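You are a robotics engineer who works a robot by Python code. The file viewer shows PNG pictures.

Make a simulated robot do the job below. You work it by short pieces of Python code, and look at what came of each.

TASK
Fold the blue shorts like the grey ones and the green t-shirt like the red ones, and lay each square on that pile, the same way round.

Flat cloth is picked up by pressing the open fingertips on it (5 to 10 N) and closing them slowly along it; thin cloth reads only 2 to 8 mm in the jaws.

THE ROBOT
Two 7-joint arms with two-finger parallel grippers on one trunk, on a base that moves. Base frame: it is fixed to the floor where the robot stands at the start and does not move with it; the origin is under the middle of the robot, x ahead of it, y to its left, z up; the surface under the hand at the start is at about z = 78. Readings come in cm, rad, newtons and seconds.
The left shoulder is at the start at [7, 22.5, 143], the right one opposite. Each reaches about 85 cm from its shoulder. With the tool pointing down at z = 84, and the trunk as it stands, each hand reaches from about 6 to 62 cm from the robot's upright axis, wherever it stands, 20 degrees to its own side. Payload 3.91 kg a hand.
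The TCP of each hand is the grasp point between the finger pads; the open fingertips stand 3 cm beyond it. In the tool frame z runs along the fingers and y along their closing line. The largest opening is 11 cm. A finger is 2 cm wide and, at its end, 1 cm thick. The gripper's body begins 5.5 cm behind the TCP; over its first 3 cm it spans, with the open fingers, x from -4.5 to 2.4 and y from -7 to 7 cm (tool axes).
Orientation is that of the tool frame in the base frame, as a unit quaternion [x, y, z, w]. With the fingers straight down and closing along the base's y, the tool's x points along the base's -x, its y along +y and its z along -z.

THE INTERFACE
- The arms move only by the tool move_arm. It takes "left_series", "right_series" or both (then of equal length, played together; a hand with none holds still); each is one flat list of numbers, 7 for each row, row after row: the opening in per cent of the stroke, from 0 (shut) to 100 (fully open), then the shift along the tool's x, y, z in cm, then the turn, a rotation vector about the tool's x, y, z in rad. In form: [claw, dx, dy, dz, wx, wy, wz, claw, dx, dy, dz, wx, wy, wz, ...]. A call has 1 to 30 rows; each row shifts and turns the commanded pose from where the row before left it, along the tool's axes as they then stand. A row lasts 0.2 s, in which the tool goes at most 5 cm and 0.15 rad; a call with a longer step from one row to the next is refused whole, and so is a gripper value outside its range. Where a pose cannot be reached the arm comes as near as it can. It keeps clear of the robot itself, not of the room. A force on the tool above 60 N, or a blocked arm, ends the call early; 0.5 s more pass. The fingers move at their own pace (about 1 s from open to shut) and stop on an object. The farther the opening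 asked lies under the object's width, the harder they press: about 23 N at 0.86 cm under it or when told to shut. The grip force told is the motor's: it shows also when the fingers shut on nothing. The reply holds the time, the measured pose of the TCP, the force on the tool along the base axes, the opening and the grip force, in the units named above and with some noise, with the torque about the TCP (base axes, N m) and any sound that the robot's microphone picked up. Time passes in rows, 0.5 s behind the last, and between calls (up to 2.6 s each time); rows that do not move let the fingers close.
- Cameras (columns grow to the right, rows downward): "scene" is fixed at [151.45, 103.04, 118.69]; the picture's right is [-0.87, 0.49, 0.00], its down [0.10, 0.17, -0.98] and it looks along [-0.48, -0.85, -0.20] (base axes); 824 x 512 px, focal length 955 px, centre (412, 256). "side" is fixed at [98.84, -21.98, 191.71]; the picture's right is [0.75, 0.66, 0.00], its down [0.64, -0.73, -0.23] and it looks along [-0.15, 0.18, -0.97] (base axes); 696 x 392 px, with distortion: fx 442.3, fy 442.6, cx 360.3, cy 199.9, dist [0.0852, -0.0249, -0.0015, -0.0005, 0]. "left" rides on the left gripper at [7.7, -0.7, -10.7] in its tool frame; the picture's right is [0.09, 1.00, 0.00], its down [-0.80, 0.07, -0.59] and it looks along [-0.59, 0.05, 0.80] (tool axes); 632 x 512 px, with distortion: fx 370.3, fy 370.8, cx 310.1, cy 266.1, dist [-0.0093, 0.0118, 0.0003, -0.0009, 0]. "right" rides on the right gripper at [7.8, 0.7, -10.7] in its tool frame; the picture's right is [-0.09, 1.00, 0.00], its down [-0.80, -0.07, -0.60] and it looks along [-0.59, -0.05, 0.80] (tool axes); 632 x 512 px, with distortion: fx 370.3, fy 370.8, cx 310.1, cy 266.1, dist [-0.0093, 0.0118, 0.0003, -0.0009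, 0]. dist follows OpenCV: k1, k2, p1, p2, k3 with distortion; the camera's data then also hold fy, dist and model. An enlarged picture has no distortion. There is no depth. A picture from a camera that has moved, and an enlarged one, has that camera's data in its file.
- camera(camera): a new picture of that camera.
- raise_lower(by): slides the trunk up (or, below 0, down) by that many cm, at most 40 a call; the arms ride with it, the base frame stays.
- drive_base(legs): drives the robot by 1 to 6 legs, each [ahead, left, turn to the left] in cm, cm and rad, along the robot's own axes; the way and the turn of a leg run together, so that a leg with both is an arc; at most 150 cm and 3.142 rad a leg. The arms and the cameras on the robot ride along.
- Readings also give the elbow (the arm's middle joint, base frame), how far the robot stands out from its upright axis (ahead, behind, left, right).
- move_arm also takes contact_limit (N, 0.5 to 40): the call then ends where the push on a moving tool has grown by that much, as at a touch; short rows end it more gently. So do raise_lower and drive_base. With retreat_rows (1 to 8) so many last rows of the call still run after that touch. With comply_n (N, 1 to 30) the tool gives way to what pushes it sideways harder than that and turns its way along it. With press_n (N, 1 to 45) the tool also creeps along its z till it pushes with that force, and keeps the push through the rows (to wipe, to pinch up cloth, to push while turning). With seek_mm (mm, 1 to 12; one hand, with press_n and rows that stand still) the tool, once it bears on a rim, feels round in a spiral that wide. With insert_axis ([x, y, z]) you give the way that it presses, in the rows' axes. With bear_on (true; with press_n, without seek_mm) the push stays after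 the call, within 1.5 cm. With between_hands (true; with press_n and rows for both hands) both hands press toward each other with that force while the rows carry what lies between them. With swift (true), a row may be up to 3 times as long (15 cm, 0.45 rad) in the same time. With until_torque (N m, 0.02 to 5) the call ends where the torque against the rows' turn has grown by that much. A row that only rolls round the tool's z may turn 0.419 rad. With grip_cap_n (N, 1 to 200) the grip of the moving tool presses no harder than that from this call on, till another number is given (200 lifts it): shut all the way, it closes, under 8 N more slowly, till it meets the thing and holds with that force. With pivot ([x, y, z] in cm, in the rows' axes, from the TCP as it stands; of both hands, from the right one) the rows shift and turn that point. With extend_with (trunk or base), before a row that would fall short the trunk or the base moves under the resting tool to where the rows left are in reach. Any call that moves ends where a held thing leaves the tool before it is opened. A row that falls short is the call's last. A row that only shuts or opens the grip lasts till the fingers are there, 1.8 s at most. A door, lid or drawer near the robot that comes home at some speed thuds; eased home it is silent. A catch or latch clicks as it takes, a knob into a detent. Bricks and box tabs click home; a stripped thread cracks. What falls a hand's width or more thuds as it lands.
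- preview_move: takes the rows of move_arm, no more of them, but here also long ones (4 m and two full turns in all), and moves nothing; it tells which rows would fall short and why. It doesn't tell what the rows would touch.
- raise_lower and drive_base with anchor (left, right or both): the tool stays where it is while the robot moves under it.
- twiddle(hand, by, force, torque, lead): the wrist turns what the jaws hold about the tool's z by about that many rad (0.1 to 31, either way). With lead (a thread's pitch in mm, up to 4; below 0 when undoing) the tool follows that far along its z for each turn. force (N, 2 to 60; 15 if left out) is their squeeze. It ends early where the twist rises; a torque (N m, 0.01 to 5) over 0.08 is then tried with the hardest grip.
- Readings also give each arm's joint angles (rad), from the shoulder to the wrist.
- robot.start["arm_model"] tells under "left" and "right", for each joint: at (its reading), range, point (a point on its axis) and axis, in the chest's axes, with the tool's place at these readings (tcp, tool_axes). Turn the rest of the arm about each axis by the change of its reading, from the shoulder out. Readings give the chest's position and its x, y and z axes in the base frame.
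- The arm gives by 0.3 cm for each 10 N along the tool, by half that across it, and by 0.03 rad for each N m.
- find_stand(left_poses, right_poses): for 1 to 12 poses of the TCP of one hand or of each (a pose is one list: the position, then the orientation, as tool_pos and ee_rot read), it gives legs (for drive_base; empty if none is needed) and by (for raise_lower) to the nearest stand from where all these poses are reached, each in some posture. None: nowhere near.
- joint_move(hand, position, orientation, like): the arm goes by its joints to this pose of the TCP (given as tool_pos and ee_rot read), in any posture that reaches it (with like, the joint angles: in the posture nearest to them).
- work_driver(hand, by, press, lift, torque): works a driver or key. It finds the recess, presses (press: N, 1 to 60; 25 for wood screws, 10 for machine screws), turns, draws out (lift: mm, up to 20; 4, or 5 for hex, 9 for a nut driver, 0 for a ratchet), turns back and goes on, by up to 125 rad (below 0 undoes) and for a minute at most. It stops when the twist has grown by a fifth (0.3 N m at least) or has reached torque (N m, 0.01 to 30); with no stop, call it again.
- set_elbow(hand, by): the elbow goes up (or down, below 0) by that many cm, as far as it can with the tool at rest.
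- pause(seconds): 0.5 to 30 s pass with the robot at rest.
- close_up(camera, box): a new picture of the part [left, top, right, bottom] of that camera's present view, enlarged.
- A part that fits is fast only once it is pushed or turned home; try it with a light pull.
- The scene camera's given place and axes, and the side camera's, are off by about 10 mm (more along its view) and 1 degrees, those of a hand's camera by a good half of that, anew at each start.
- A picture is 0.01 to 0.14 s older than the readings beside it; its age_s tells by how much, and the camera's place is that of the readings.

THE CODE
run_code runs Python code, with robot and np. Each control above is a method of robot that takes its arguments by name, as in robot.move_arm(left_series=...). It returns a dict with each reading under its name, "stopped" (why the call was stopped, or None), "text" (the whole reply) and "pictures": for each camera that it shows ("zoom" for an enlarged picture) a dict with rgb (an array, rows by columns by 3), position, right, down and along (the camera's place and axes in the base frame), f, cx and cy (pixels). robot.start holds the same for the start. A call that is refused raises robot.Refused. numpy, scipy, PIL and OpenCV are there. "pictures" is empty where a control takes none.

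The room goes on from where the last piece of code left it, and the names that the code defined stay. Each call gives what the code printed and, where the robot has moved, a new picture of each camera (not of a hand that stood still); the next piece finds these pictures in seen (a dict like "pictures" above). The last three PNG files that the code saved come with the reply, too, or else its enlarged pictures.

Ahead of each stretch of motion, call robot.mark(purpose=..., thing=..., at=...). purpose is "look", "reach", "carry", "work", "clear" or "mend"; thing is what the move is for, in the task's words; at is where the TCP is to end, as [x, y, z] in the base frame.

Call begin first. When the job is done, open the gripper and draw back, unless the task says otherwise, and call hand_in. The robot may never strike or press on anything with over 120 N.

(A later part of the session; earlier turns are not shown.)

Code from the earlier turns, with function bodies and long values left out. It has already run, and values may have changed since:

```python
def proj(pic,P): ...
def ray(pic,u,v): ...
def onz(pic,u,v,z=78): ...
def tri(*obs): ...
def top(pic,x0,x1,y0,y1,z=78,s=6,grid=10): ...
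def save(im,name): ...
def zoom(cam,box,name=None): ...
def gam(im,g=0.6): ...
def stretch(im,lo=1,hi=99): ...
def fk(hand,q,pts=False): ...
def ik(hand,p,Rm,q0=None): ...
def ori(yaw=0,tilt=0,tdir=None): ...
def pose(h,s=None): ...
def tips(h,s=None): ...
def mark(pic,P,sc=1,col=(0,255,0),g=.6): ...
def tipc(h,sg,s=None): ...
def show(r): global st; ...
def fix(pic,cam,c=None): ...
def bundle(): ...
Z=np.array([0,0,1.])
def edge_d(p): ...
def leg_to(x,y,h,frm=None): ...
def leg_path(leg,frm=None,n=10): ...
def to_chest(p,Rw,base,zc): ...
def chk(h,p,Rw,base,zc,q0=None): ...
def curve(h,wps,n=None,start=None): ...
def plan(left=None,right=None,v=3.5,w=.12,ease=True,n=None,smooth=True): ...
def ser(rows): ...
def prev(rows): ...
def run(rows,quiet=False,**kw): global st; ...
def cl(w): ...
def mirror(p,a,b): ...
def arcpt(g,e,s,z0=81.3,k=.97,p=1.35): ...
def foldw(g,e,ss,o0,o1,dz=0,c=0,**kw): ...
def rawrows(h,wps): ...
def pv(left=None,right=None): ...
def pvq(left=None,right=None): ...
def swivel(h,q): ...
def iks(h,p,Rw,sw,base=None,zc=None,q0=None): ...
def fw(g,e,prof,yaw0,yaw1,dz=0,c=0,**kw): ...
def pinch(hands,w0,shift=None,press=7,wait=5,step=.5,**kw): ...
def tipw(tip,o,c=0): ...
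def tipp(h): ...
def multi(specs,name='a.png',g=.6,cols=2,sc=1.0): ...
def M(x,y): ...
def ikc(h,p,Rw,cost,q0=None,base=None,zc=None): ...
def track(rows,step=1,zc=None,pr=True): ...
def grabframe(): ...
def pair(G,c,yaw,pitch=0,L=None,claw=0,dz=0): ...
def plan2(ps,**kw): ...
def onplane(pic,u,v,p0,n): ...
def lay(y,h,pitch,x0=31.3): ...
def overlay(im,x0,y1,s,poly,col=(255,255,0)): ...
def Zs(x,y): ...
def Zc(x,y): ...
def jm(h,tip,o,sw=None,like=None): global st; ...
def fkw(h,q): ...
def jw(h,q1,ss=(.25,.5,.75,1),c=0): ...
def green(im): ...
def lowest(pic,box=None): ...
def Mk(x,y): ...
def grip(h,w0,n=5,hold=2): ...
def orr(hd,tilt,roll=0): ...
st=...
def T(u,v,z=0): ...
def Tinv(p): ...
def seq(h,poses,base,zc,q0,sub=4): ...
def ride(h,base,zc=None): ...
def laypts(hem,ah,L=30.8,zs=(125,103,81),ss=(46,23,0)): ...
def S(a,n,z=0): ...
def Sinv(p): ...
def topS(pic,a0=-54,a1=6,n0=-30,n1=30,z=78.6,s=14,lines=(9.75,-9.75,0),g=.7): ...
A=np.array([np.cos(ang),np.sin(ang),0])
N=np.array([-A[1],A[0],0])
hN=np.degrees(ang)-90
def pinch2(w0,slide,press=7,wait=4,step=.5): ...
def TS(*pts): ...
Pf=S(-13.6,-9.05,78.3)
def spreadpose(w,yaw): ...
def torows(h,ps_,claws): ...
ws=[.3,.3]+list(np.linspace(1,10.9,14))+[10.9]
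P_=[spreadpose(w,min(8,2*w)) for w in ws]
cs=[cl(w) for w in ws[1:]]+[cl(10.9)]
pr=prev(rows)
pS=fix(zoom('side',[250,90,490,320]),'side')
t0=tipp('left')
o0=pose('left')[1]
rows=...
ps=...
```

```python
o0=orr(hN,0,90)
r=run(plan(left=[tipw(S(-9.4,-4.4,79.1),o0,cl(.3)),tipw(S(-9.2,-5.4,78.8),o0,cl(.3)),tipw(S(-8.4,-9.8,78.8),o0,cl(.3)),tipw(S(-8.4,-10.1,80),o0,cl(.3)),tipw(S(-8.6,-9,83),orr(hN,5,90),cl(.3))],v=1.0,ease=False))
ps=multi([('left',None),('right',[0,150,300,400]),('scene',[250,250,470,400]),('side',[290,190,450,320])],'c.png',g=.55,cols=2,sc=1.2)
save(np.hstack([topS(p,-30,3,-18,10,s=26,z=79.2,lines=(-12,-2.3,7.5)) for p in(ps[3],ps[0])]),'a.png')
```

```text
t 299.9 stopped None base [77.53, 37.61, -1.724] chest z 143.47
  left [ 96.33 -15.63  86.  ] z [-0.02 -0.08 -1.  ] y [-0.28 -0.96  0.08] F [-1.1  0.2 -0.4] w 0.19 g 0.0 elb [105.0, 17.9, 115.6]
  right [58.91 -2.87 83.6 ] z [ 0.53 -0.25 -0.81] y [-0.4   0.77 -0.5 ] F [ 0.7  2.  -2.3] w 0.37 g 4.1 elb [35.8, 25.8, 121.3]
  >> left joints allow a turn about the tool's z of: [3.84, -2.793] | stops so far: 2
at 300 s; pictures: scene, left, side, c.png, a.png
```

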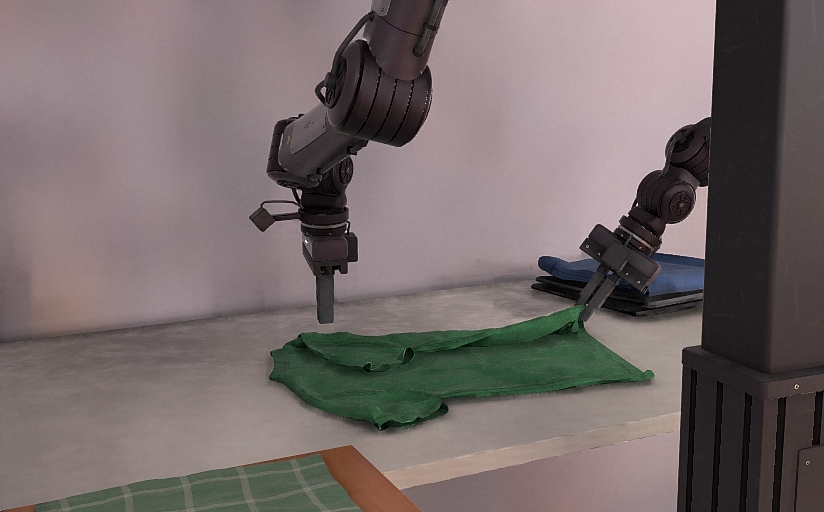

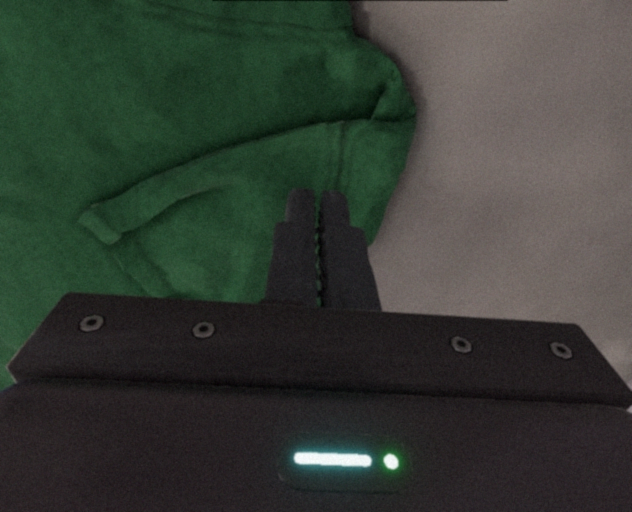

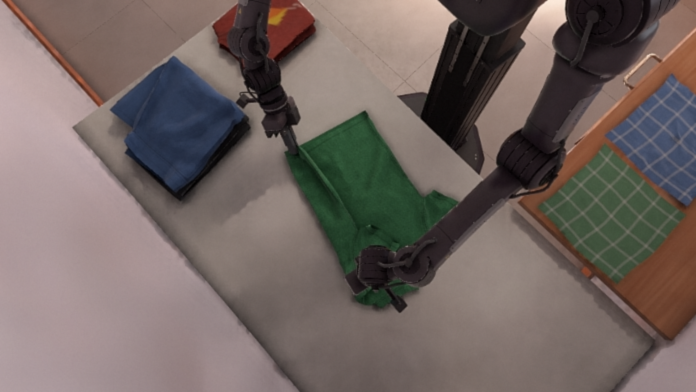

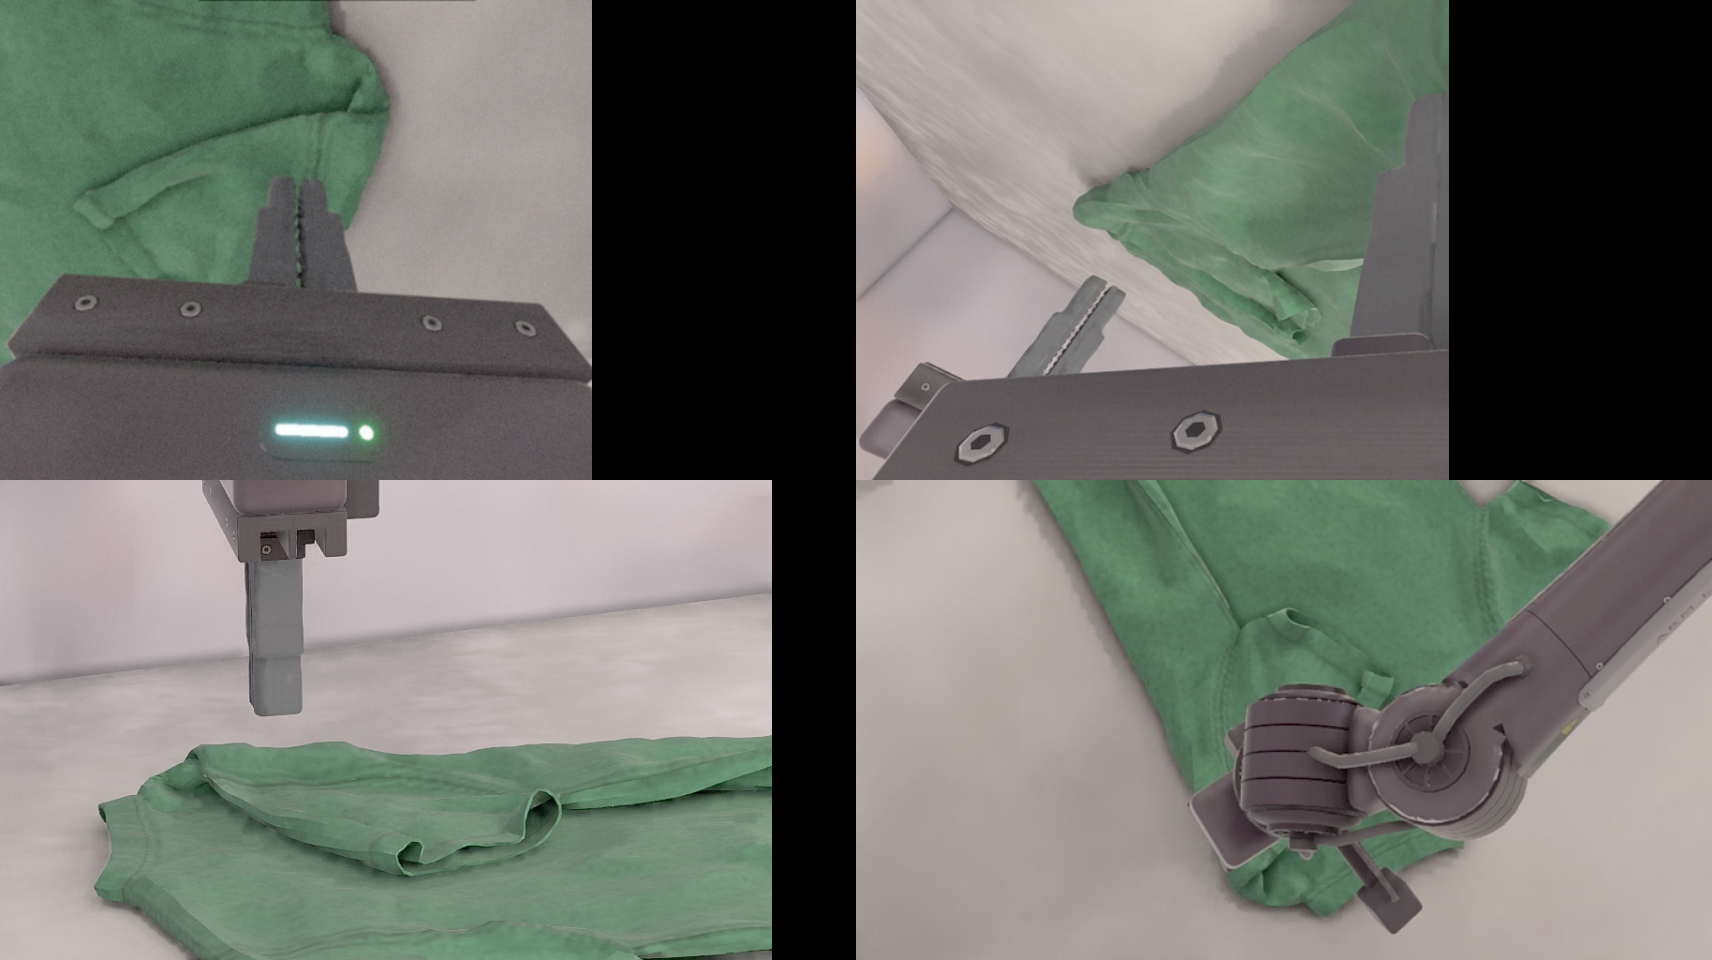

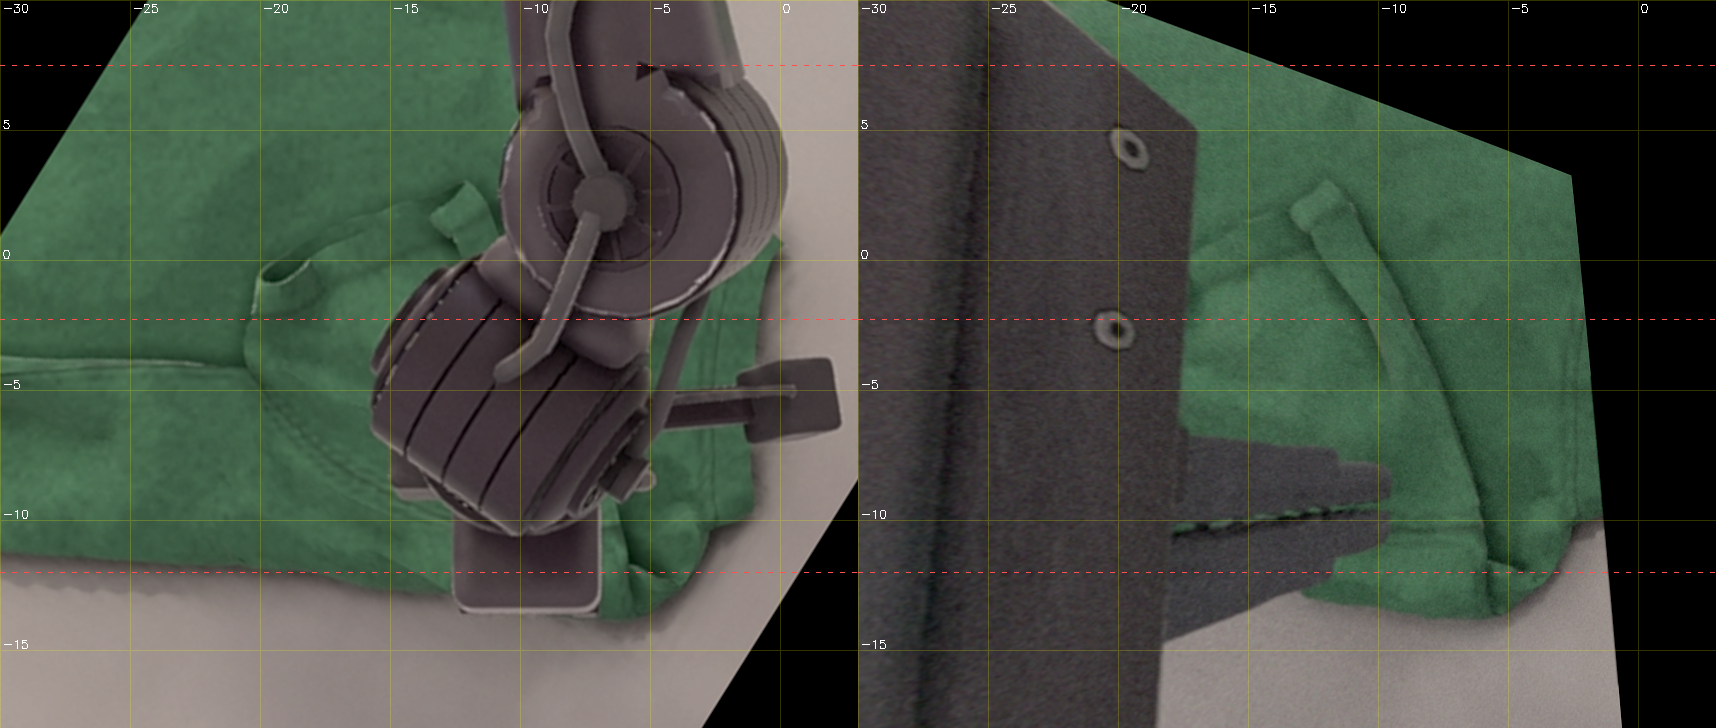

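```python
oR=pose('right')[1];tr=tipp('right');zr=oR.apply([0,0,1])
o1=orr(-25,38,-72);t1=S(-46.3,-6.4,80.3)
robot.mark(purpose='work',thing='far hem corner of the green t-shirt',at=[float(x) for x in t1])
r1=plan(right=[tipw(t1,o1)],v=.8,ease=False)['right']
r=run({'right':np.vstack([r1,[[cl(1.8),0,0,0,0,0,0]]*3])},quiet=True)
robot.mark(purpose='reach',thing='near sleeve and hem corner of the green t-shirt',at=[float(x) for x in S(-11,20,90)])
zr=o1.apply([0,0,1])
WR=[tipw(t1-2.2*zr-1.2*A,o1,cl(2)),tipw(S(-50.5,-2,86),orr(-25,26,-78),cl(3)),tipw(S(-48,12,87),orr(-18,6,-86),cl(4))]
WL=[tipw(S(-9,-6,86),orr(hN,8,80),cl(1)),tipw(S(-9.5,2,88),orr(hN,10,55),cl(2.5)),tipw(S(-10.5,19.5,87),orr(hN,4,0),cl(4))]
rows=plan(left=WL,right=WR,v=3.5,w=.14);pr=prev(rows);res=track(rows,2)
```

```text
rows 13 | every row is in reach
left q4 [1.24 1.54 1.74 1.87 1.96 2.03 2.06] 
  q5 [-0.77 -0.78 -0.71 -0.61 -0.51 -0.43 -0.38] 
  q6 [-1.19 -1.27 -1.28 -1.29 -1.28 -1.26 -1.22] 
  q7 [-0.88 -0.72 -0.59 -0.46 -0.35 -0.24 -0.18] 
  elbF [ 13.   7.   1.  -3.  -7. -10. -12.] elbL [30. 28. 25. 24. 22. 19. 17.] err 0.0 min elbow z 113.8
right q4 [1.24 1.43 1.63 1.74 1.83 1.89 1.91] 
  q5 [-0.56 -0.6  -0.67 -0.73 -0.79 -0.88 -0.97] 
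  q6 [ 0.06 -0.06 -0.26 -0.39 -0.55 -0.73 -0.86] 
  q7 [-0.9  -0.85 -0.8  -0.79 -0.75 -0.69 -0.61] 
  elbF [18. 17. 16. 16. 16. 17. 17.] elbL [40. 43. 45. 45. 45. 43. 41.] err 0.0 min elbow z 122.0
at 301 s; pictures: scene, right, side
```

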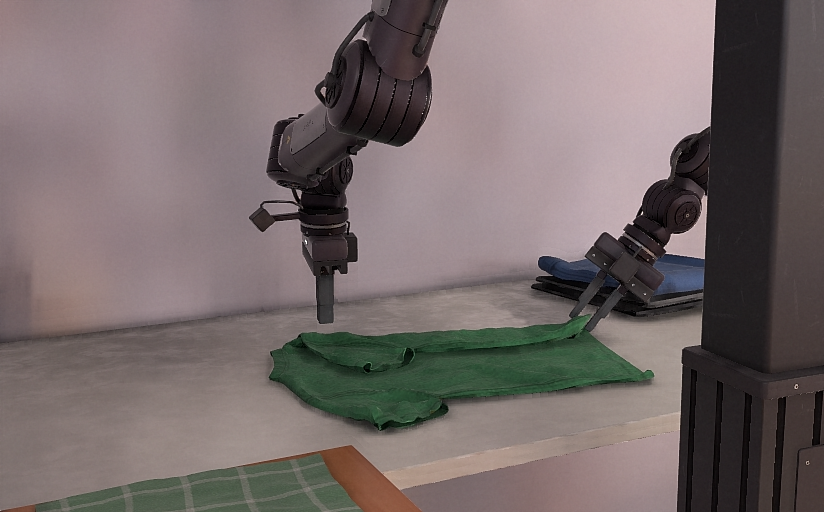

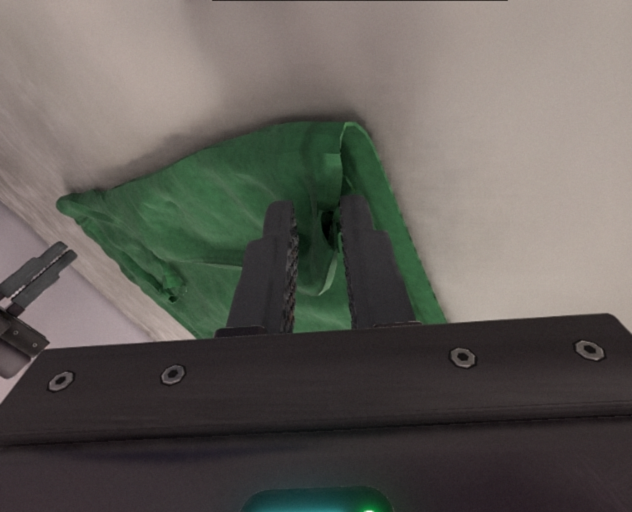

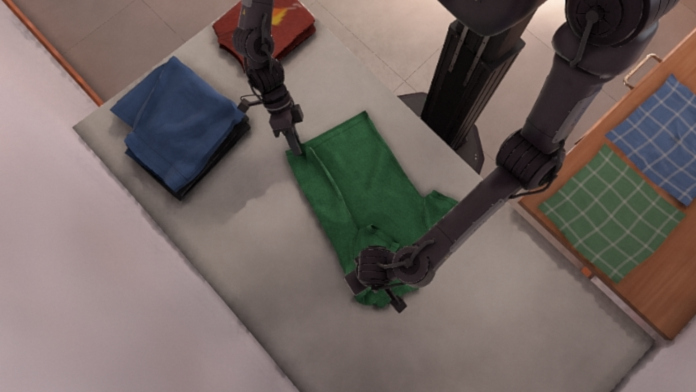

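```python
WR=[tipw(t1-4*A+.5*Z,o1,cl(1.8)),tipw(S(-51.5,-2,85.5),orr(-25,26,-78),cl(3)),tipw(S(-48,12,87),orr(-18,6,-86),cl(4))]
WL=[tipw(S(-9,-5,86),orr(hN,8,74),cl(1)),tipw(S(-9.5,3,88),orr(hN,10,50),cl(2.5)),tipw(S(-10.5,19.5,87),orr(hN,2,0),cl(4))]
rows=plan(left=WL,right=WR,v=3.5,w=.13);pr=prev(rows)
if 'every row' in pr['text']: r=run(rows)
print(st['left_joint angles'],st['right_joint angles'])
ps=multi([('left',None),('right',None),('scene',[230,270,690,460]),('side',[250,90,490,320])],'c.png',g=.6,cols=2,sc=1.2)
save(topS(ps[3],-54,4,-18,28,s=20,lines=()),'a.png')
```

```text
rows 14 | every row is in reach
t 305.5 stopped None base [77.53, 37.61, -1.724] chest z 143.45
  left [102.61  12.13  89.9 ] z [-0.01 -0.04 -1.  ] y [ 0.96 -0.29  0.  ] F [-2.1 -1.5 -0.3] w 3.88 g 0.0 elb [98.0, 46.2, 120.2]
  right [63.95 15.42 89.93] z [ 0.1  -0.04 -0.99] y [-0.92  0.37 -0.11] F [ 0.6 -0.7 -2.2] w 3.97 g 0.0 elb [33.7, 27.5, 122.6]
  >> left joints allow a turn about the tool's z of: [4.712, 0.0] | right joints allow a turn about the tool's z of: [6.283, -2.967] | stops so far: 2
[-0.738, -0.145, 0.354, 2.053, -0.476, -1.244, -0.031] [0.426, 0.757, -1.365, 1.923, -0.96, -0.873, -0.628]
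at 306 s; pictures: scene, right, left, side, c.png, a.png
```

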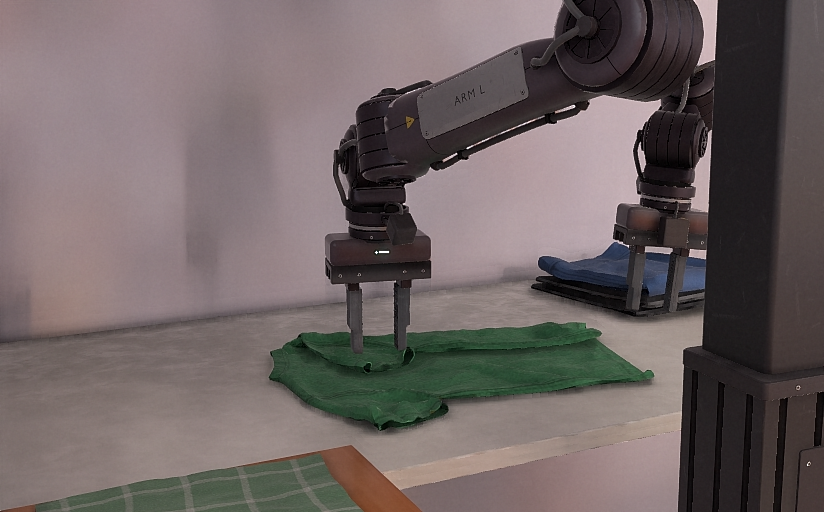

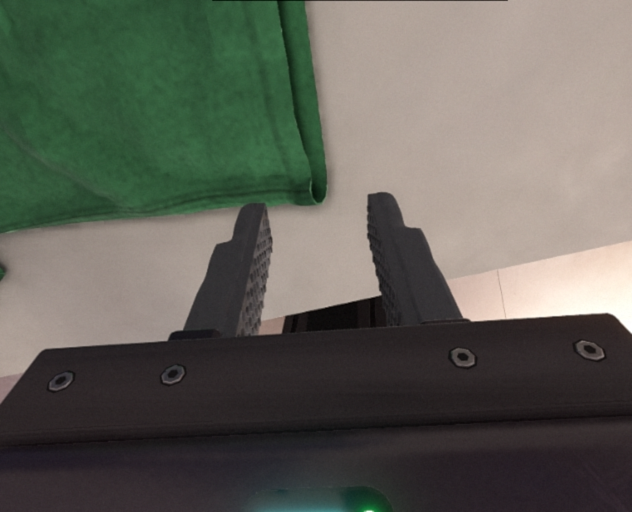

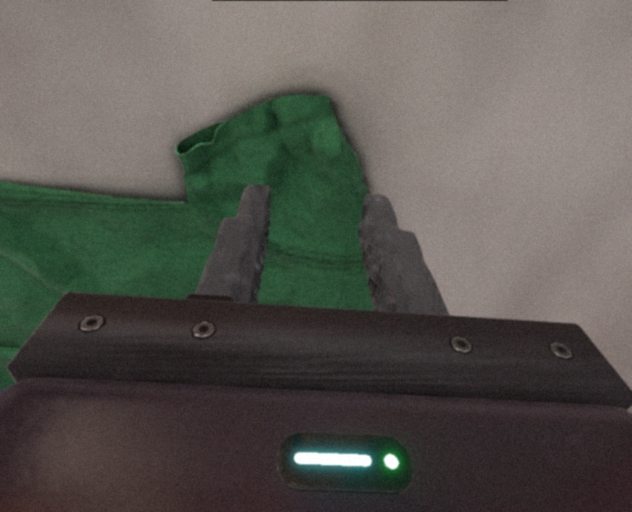

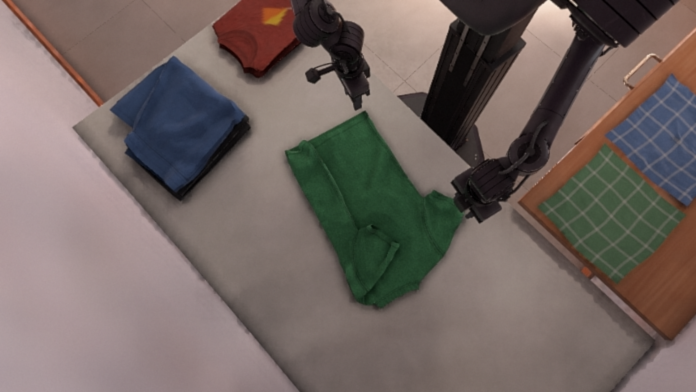

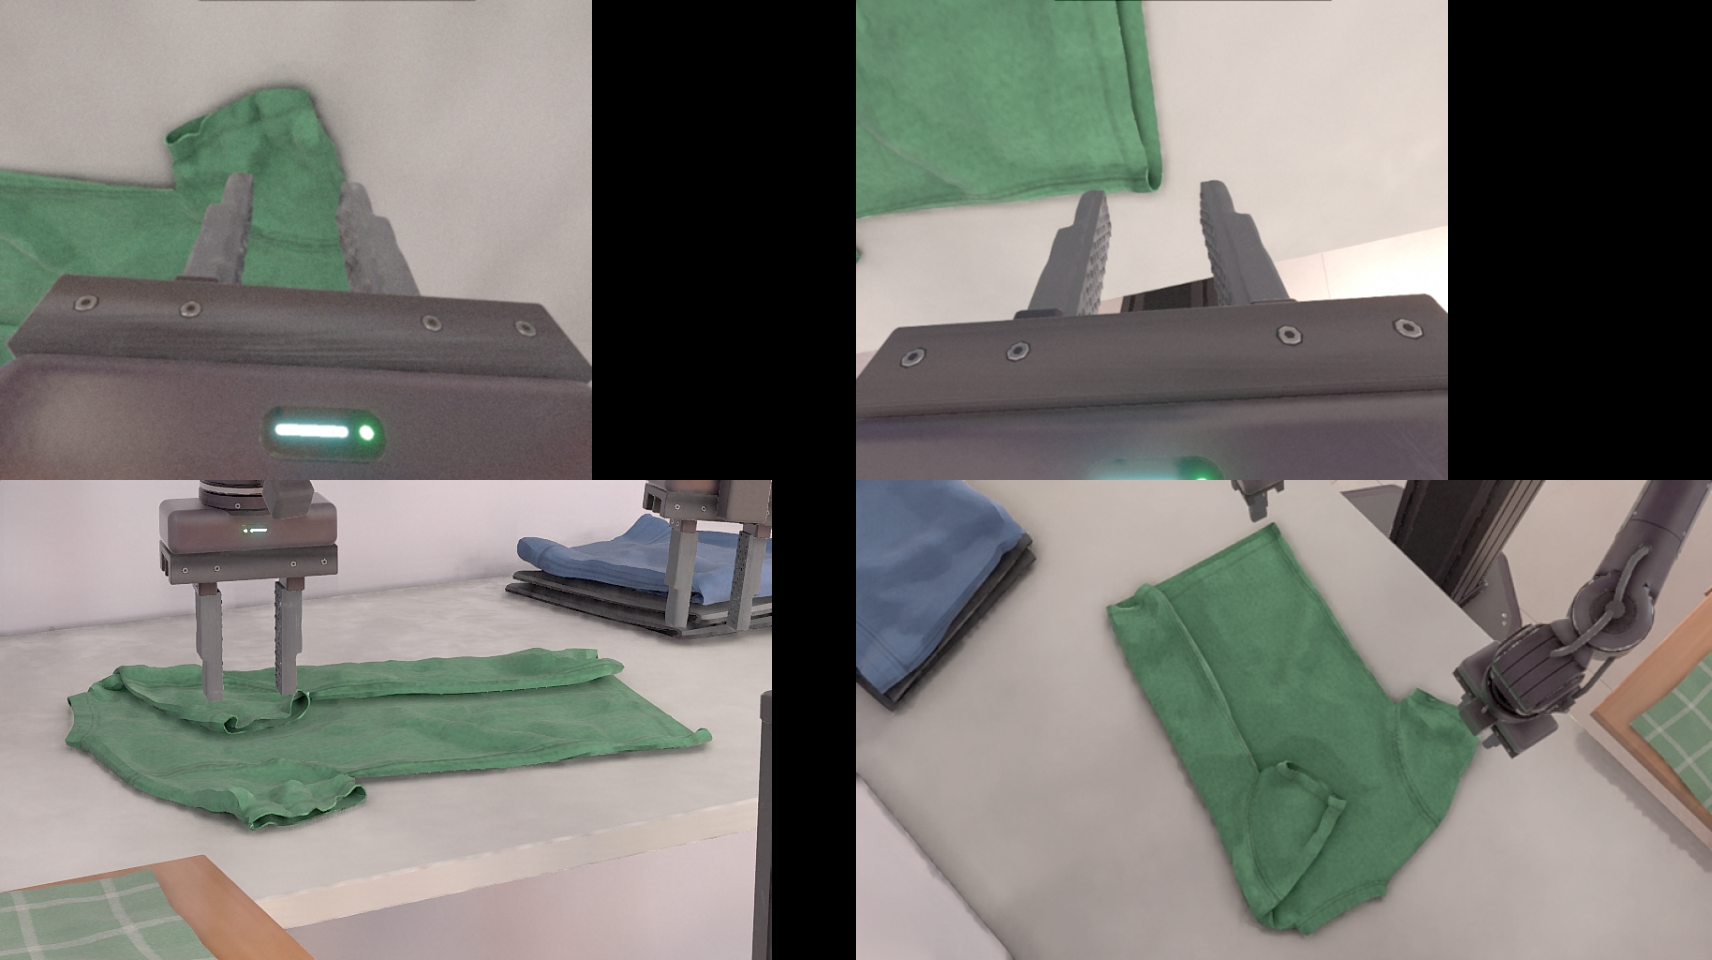

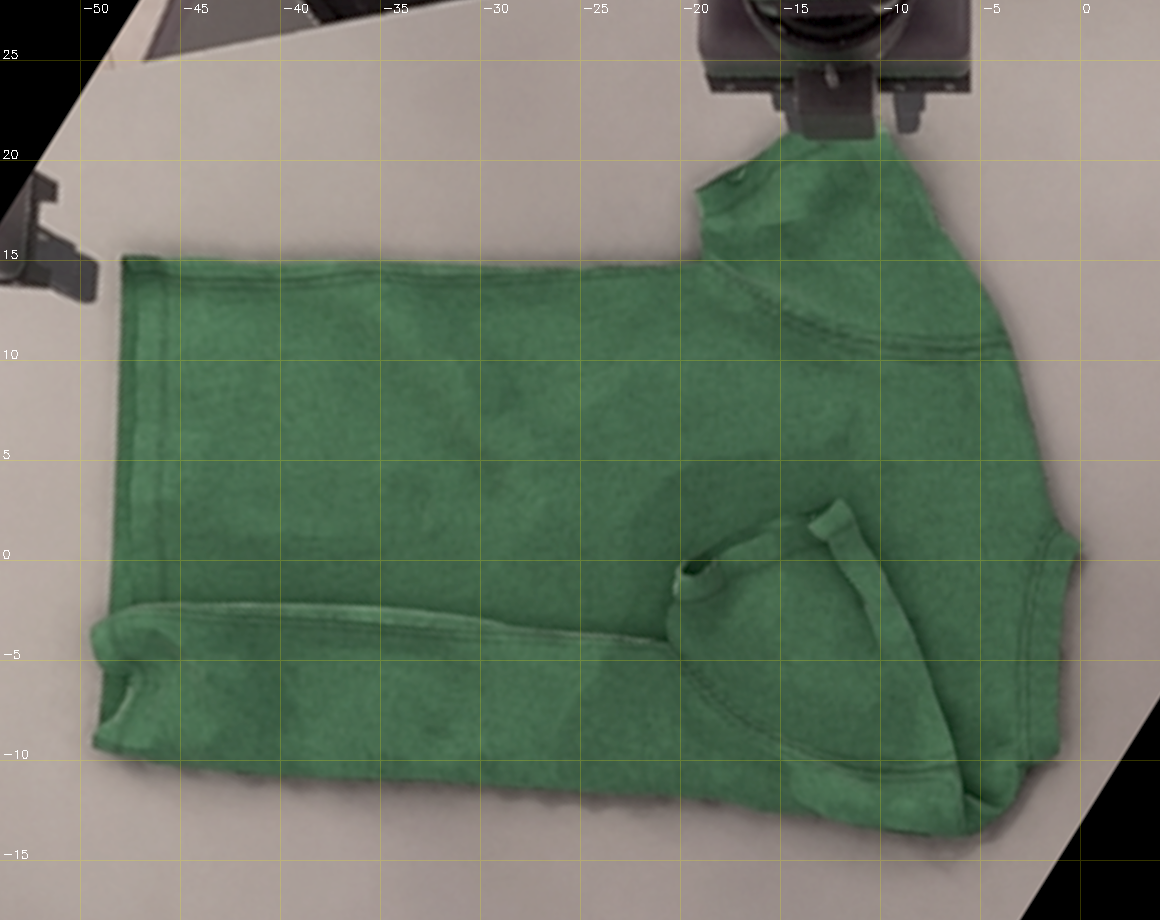

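```python
C0=S(-.5,-4.4);ang=np.radians(-19.8);A=np.array([np.cos(ang),np.sin(ang),0]);N=np.array([-A[1],A[0],0]);hN=np.degrees(ang)-90;hA=np.degrees(ang)
save(topS(ps[3],-54,4,-15,30,s=20,lines=(-9.75,0,9.75)),'a.png')
save(np.hstack([topS(ps[1],-56,-38,6,24,s=36,lines=(9.75,)),topS(ps[0],-24,-4,12,30,s=36,z=78.9,lines=(9.75,))]),'b.png')
print(C0,Sinv(tipp('left')),Sinv(tipp('right')))
```

```text
[105.39 -13.78   0.  ] [-11.38  23.33] [-48.56  13.44]
at 306 s; pictures: a.png, b.png
```

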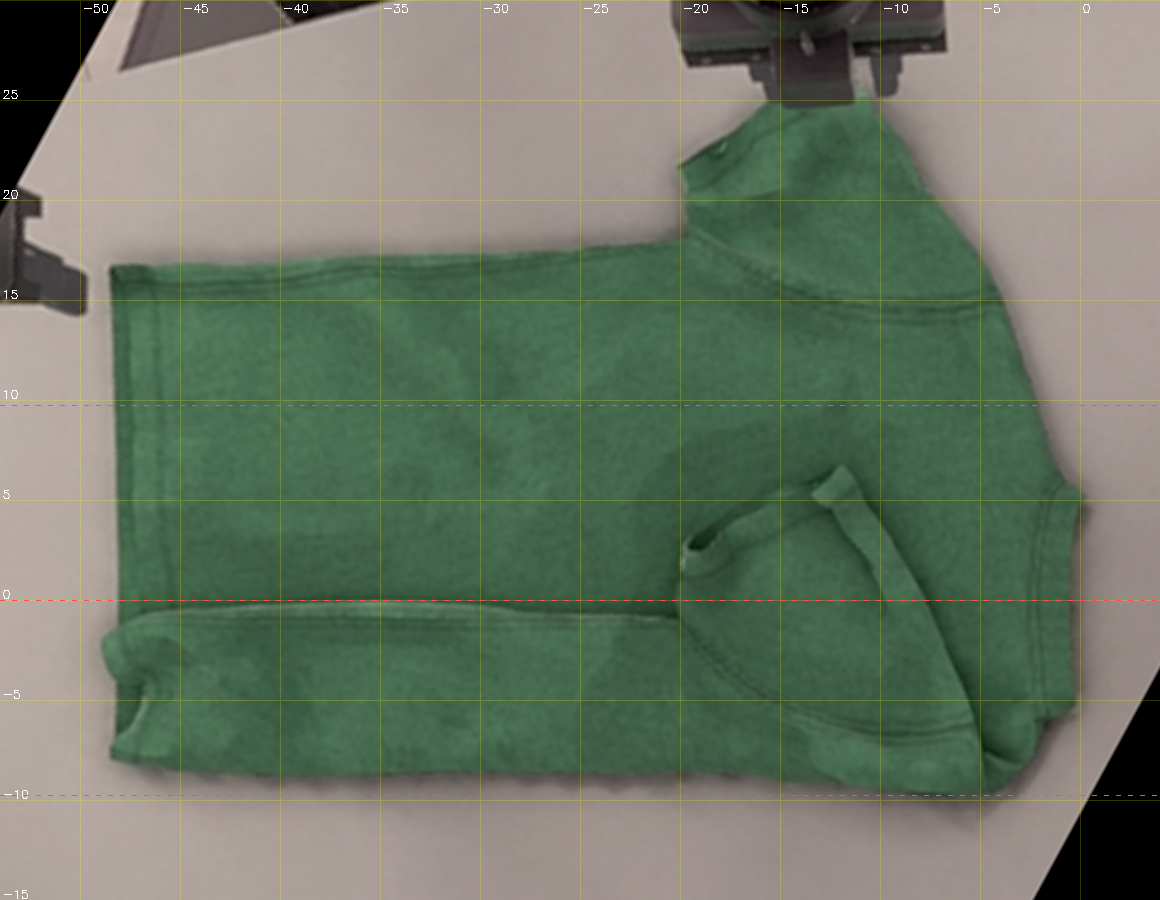

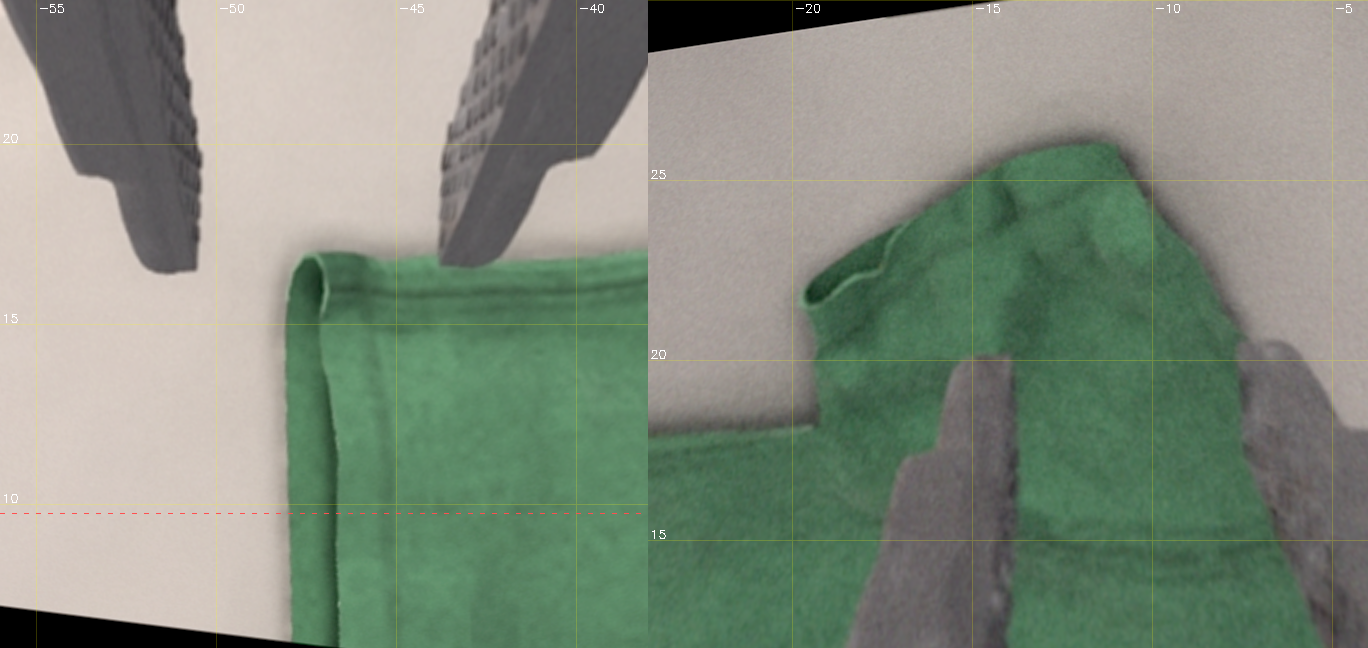

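```python
nf=10.2
dL=np.cos(np.radians(25))*A+np.sin(np.radians(25))*N
gL=S(-11.45,23.85);gR=S(-46.7,15.2)
FL=[(-12.9,22.7,81.6,203,14,-100),(-13,20.2,86.3,199,28,-125),(-13.1,15.5,89.6,193,36,-155),(-13.1,10,90.3,187,38,-185),(-13.1,4.8,88.2,182,38,-212),(-13.1,1.2,84.6,178,38,-236),(-13.1,-.6,81.6,175,38,-254)]
FR=[(-45.2,15.1,79.9,14,-82),(-45.3,14.4,81.6,26,-60),(-45.4,12.8,83.0,33,-32),(-45.5,10.6,83.5,35,-2),(-45.5,8.4,83.0,35,26),(-45.5,6.9,81.9,36,52),(-45.5,6.1,80.5,37,74)]
base=st['robot x, y, heading']
for zc in(143.5,138):
    P=[pose('left'),tipw(gL+78.3*Z,orr(hA+205,0,-90))[:2]]+[tipw(S(a,n,z),orr(hA+h,t,ro))[:2] for a,n,z,h,t,ro in FL]
    print(seq('left',P,base,zc,st['left_joint angles']))
    P=[pose('right'),tipw(gR+78.3*Z,orr(hA,0,-90))[:2]]+[tipw(S(a,n,z),orr(hA,t,ro))[:2] for a,n,z,t,ro in FR]
    print(seq('right',P,base,zc,st['right_joint angles']))
```

```text
[[ -0.72  -0.14   0.35   2.04  -0.47  -1.25  -0.03   0.   -11.58  19.09 119.93]
 [ -0.62  -0.1    0.27   1.73  -0.17  -1.1    0.13   0.    -9.14  20.16 118.09]
 [ -0.42  -0.38   0.78   1.76  -0.84  -1.25   0.33   0.    -3.37  12.68 116.99]
 [ -0.17  -0.38   1.06   1.69  -1.45  -1.34   1.08   3.2    2.84  12.99 115.29]
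 [  0.5   -0.38   1.78   1.47  -1.33  -1.99   0.99   3.5   20.12  13.19 118.3 ]
 [  0.43  -0.38   1.42   1.41  -0.97  -1.99   1.39   2.3   19.01  13.21 117.73]
 [  0.42  -0.33   1.25   1.27  -0.95  -1.92   1.94   0.    19.16  14.73 117.3 ]
 [  0.39  -0.17   0.99   0.99  -0.69  -1.72   2.23   0.    19.17  19.24 116.36]
 [  0.44  -0.05   0.85   0.74  -0.47  -1.58   2.37   0.    20.78  22.44 116.95]]
[[  0.43   0.76  -1.36   1.91  -0.96  -0.86  -0.63   0.    16.73  41.64 122.68]
 [  0.41   0.53  -1.5    1.57  -0.78  -0.91  -0.78   0.    17.65  35.88 118.97]
 [  0.38   0.69  -1.52   1.7   -0.49  -0.7   -0.85   0.    15.91  40.02 120.95]
 [  0.27   0.82  -1.41   1.75  -0.35  -0.47  -0.64   0.    12.88  43.08 122.56]
 [  0.18   0.87  -1.27   1.75  -0.36  -0.31  -0.23   0.    11.07  44.14 123.19]
 [  0.12   0.85  -1.13   1.72  -0.44  -0.25   0.26   0.    10.23  43.9  122.77]
 [  0.09   0.8   -1.01   1.65  -0.54  -0.24   0.7    0.     9.81  42.76 121.59]
 [  0.05   0.73  -0.89   1.56  -0.6   -0.22   1.07   0.     9.15  41.28 120.23]
 [  0.01   0.66  -0.8    1.47  -0.65  -0.2    1.36   0.     8.49  39.65 118.95]]
[[ -0.63  -0.28   0.56   2.19  -1.04  -1.4    0.3    0.    -9.11  15.28 113.52]
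 [ -0.7    0.01   0.27   1.93  -0.52  -1.2    0.53   0.   -11.17  23.42 113.88]
 [ -0.34  -0.38   0.91   1.88  -1.45  -1.35   0.85   0.1   -1.54  12.84 110.8 ]
 [ -0.59   0.5    0.36   1.89  -1.45  -0.46   2.06   0.    -6.06  37.57 115.34]
 [ -0.41   0.74   0.18   1.8   -1.45  -0.18   2.66   0.    -0.06  43.1  117.15]
 [ -0.12   0.78  -0.03   1.56  -1.45  -0.07   2.98   2.8    6.09  43.64 116.61]
 [  0.23   0.65  -0.23   1.04  -1.45  -0.06   2.98   7.7   14.2   40.38 115.  ]
 [  0.74   0.36   0.48   0.05  -1.43  -1.19   2.98   3.9   26.75  34.04 118.78]
 [  0.73   0.31   0.58   0.05  -1.11  -1.29   2.98   2.8   26.82  32.73 118.13]]
[[  0.49   0.77  -1.31   2.07  -1.24  -0.86  -0.36   0.    18.07  41.9  118.13]
 [  0.46   0.57  -1.45   1.75  -1.04  -0.96  -0.54   0.    18.61  37.02 114.58]
 [  0.43   0.76  -1.48   1.89  -0.65  -0.78  -0.7    0.    16.47  41.78 117.18]
 [  0.32   0.92  -1.4    1.95  -0.44  -0.54  -0.53   0.    13.25  45.12 119.41]
 [  0.24   0.98  -1.29   1.95  -0.41  -0.38  -0.11   0.    11.63  46.32 120.44]
 [  0.2    0.98  -1.17   1.92  -0.48  -0.31   0.4    0.    11.12  46.26 120.23]
 [  0.17   0.93  -1.07   1.86  -0.56  -0.29   0.86   0.    10.99  45.44 119.15]
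 [  0.13   0.88  -0.98   1.78  -0.61  -0.25   1.26   0.    10.46  44.43 117.88]
 [  0.08   0.82  -0.9    1.7   -0.63  -0.22   1.57   0.     9.78  43.29 116.6 ]]
at 306 s; pictures: none, as the robot has not moved
```

```python
FL=[(-12.9,22.7,81.6,-62,6,230),(-13,20.2,86.0,-48,14,235),(-13.1,15.5,89.3,-24,18,232),(-13.1,10,90.0,4,19,222),(-13.1,4.8,88.0,30,22,202),(-13.1,1.2,84.6,52,28,182),(-13.1,-.6,81.6,66,35,172)]
P=[pose('left'),tipw(gL+78.3*Z,ori(hA-65))[:2]]+[tipw(S(a,n,z),ori(hA+y,t,hA+td))[:2] for a,n,z,y,t,td in FL]
print(seq('left',P,base,143.5,st['left_joint angles']))
q=np.array(st['left_joint angles'])
for p,R in P[1:]:
    q,e,el=iks('left',p,R,18,q0=q);print(q,e,el,abs(fk('left',q,True)[2][3][1]).round(0))
```

```text
[[ -0.72  -0.14   0.35   2.04  -0.47  -1.25  -0.03   0.   -11.58  19.09 119.93]
 [ -0.62  -0.1    0.27   1.73  -0.17  -1.1    0.13   0.    -9.14  20.16 118.09]
 [ -0.63  -0.26   0.42   1.86  -0.36  -1.14   0.14   0.    -8.96  15.5  118.86]
 [ -0.53  -0.38   0.66   1.95  -0.86  -1.17   0.61   0.    -6.22  12.51 118.31]
 [ -0.33  -0.38   0.78   1.93  -1.27  -1.27   1.36   0.    -0.99  12.69 116.19]
 [ -0.07  -0.38   0.87   1.78  -1.45  -1.45   1.99   0.1    6.16  12.79 115.1 ]
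 [  0.13  -0.34   0.9    1.51  -1.21  -1.59   2.25   0.    11.8   14.05 115.14]
 [  0.27  -0.19   0.83   1.15  -0.89  -1.61   2.45   0.    16.13  18.35 115.28]
 [  0.43  -0.03   0.78   0.73  -0.63  -1.55   2.51   0.    20.5   23.05 116.81]]
[-0.64  0.01  0.21  1.73 -0.3  -1.09  0.35] 0.0 [102.12  43.51 118.23] 23.0
[-0.68 -0.01  0.29  1.84 -0.59 -1.07  0.6 ] 0.0 [101.75  44.57 118.89] 23.0
[-0.65 -0.05  0.44  1.94 -0.96 -1.01  1.07] 0.0 [100.79  44.05 118.44] 22.0
[-0.51  0.05  0.44  1.94 -1.24 -0.99  1.82] 0.0 [103.03  40.02 116.46] 25.0
[-0.28  0.15  0.37  1.78 -1.43 -1.01  2.57] 0.0 [104.8   33.01 114.53] 28.0
[ 0.14 -0.26  0.86  1.45 -1.45 -1.54  2.52] 0.2 [ 91.68  23.18 114.59] 16.0
[ 0.31 -0.01  0.71  0.95 -1.37 -1.44  2.98] 0.1 [ 98.17  16.95 115.34] 24.0
[ 0.51  0.17  0.57  0.43 -1.07 -1.3   2.98] 0.0 [102.36  10.86 118.71] 29.0
at 306 s; pictures: none, as the robot has not moved
```

```python
FL=[(-12.9,22.7,81.6,-62,5,230),(-13,20.2,86.0,-48,12,235),(-13.1,15.5,89.2,-25,17,238),(-13.1,10,89.8,0,18,236),(-13.1,4.8,87.8,25,20,220),(-13.1,1.2,84.5,45,25,200),(-13.1,-.6,81.6,58,31,186)]
WL=[tipw(S(a,n,z),ori(hA+y,t,hA+td)) for a,n,z,y,t,td in FL];WR=[tipw(S(a,n,z),orr(hA,t,ro)) for a,n,z,t,ro in FR]
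print(pvq(left=[tipw(gL+78.4*Z,ori(hA-65))]+WL,right=[tipw(gR+78.4*Z,orr(hA,0,-90))]+WR))
print(seq('left',[pose('left'),tipw(gL+78.3*Z,ori(hA-65))[:2]]+[w[:2] for w in WL],base,143.5,st['left_joint angles']))
```

```text
every row is in reach
[[ -0.72  -0.14   0.35   2.04  -0.47  -1.25  -0.03   0.   -11.58  19.09 119.93]
 [ -0.62  -0.1    0.27   1.73  -0.17  -1.1    0.13   0.    -9.14  20.16 118.09]
 [ -0.64  -0.24   0.38   1.86  -0.32  -1.15   0.14   0.    -9.23  16.1  118.87]
 [ -0.55  -0.38   0.61   1.96  -0.74  -1.2    0.54   0.    -6.65  12.43 118.57]
 [ -0.41  -0.38   0.69   1.97  -1.07  -1.24   1.21   0.    -3.    12.56 116.89]
 [ -0.26  -0.38   0.66   1.89  -0.96  -1.34   1.59   0.     0.91  12.51 115.79]
 [ -0.06  -0.38   0.7    1.68  -0.75  -1.43   1.82   0.     6.62  12.74 115.11]
 [  0.15  -0.31   0.77   1.37  -0.54  -1.5    1.97   0.    12.53  14.81 115.06]
 [  0.31  -0.19   0.81   1.03  -0.38  -1.51   2.07   0.    17.25  18.39 115.68]]
at 306 s; pictures: scene, side
```

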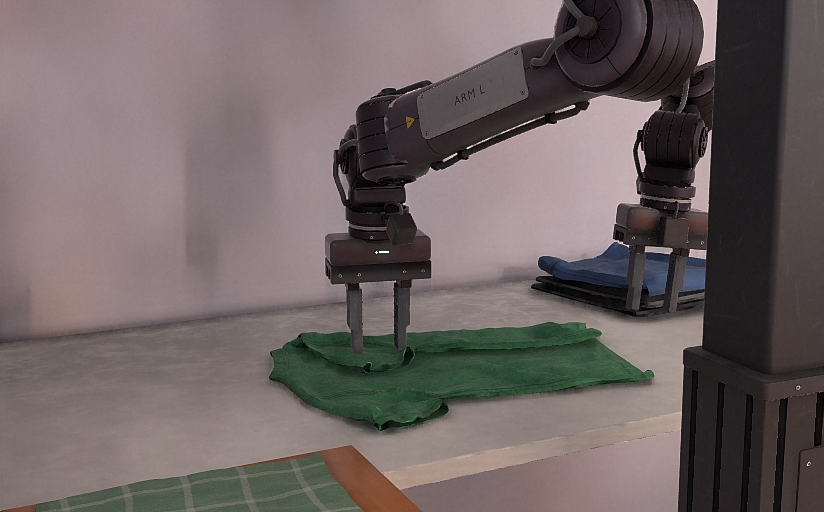

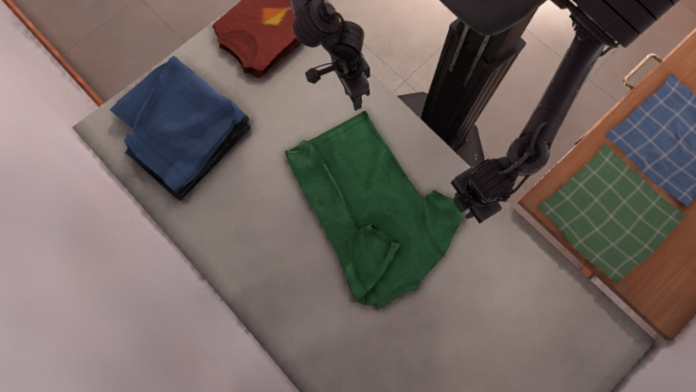

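```python
robot.mark(purpose='reach',thing='near sleeve and hem corner of the green t-shirt',at=[float(x) for x in gL+81.3*Z])
oL=ori(hA-65);oR=orr(hA,0,-90)
rows=plan(left=[tipw(gL+81.5*Z,oL,cl(4.1)),tipw(gL+78.9*Z,oL,cl(4.1))],right=[tipw(gR+81.5*Z,oR,cl(4.1)),tipw(gR+78.9*Z,oR,cl(4.1))],v=2.2)
r=run(rows,quiet=True)
r=pinch2({'left':4.1,'right':4.1},{'left':-1.4*dL,'right':1.4*A})
print(Sinv(tipp('left')),tipp('left')[2],Sinv(tipp('right')),tipp('right')[2],st['left_joint angles'])
ps=multi([('left',[150,60,480,330]),('right',[150,60,480,330]),('scene',[320,360,480,460]),('scene',[570,320,700,410])],'c.png',g=.6,cols=2,sc=1.2)
```

```text
t 311.1 stopped None base [77.53, 37.61, -1.724] chest z 143.45
  left [101.33  12.3   81.21] z [-0. -0. -1.] y [ 1.    0.09 -0.  ] F [1.3 0.6 6.1] w 0.43 g 6.0 elb [98.9, 43.5, 118.2]
  right [67.97 15.86 81.23] z [ 0.  0. -1.] y [-0.94  0.34  0.  ] F [-3.2  1.1  7.8] w 0.31 g 23.0 elb [40.5, 25.0, 118.4]
  >> left joints allow a turn about the tool's z of: [5.061, -0.175] | right joints allow a turn about the tool's z of: [4.712, -3.142] | stops so far: 2
[-12.66  23.15] 78.21005397808489 [-45.25  15.22] 78.23001199713269 [-0.635, -0.091, 0.227, 1.742, -0.143, -1.094, 0.143]
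at 311 s; pictures: scene, right, left, side, c.png
```

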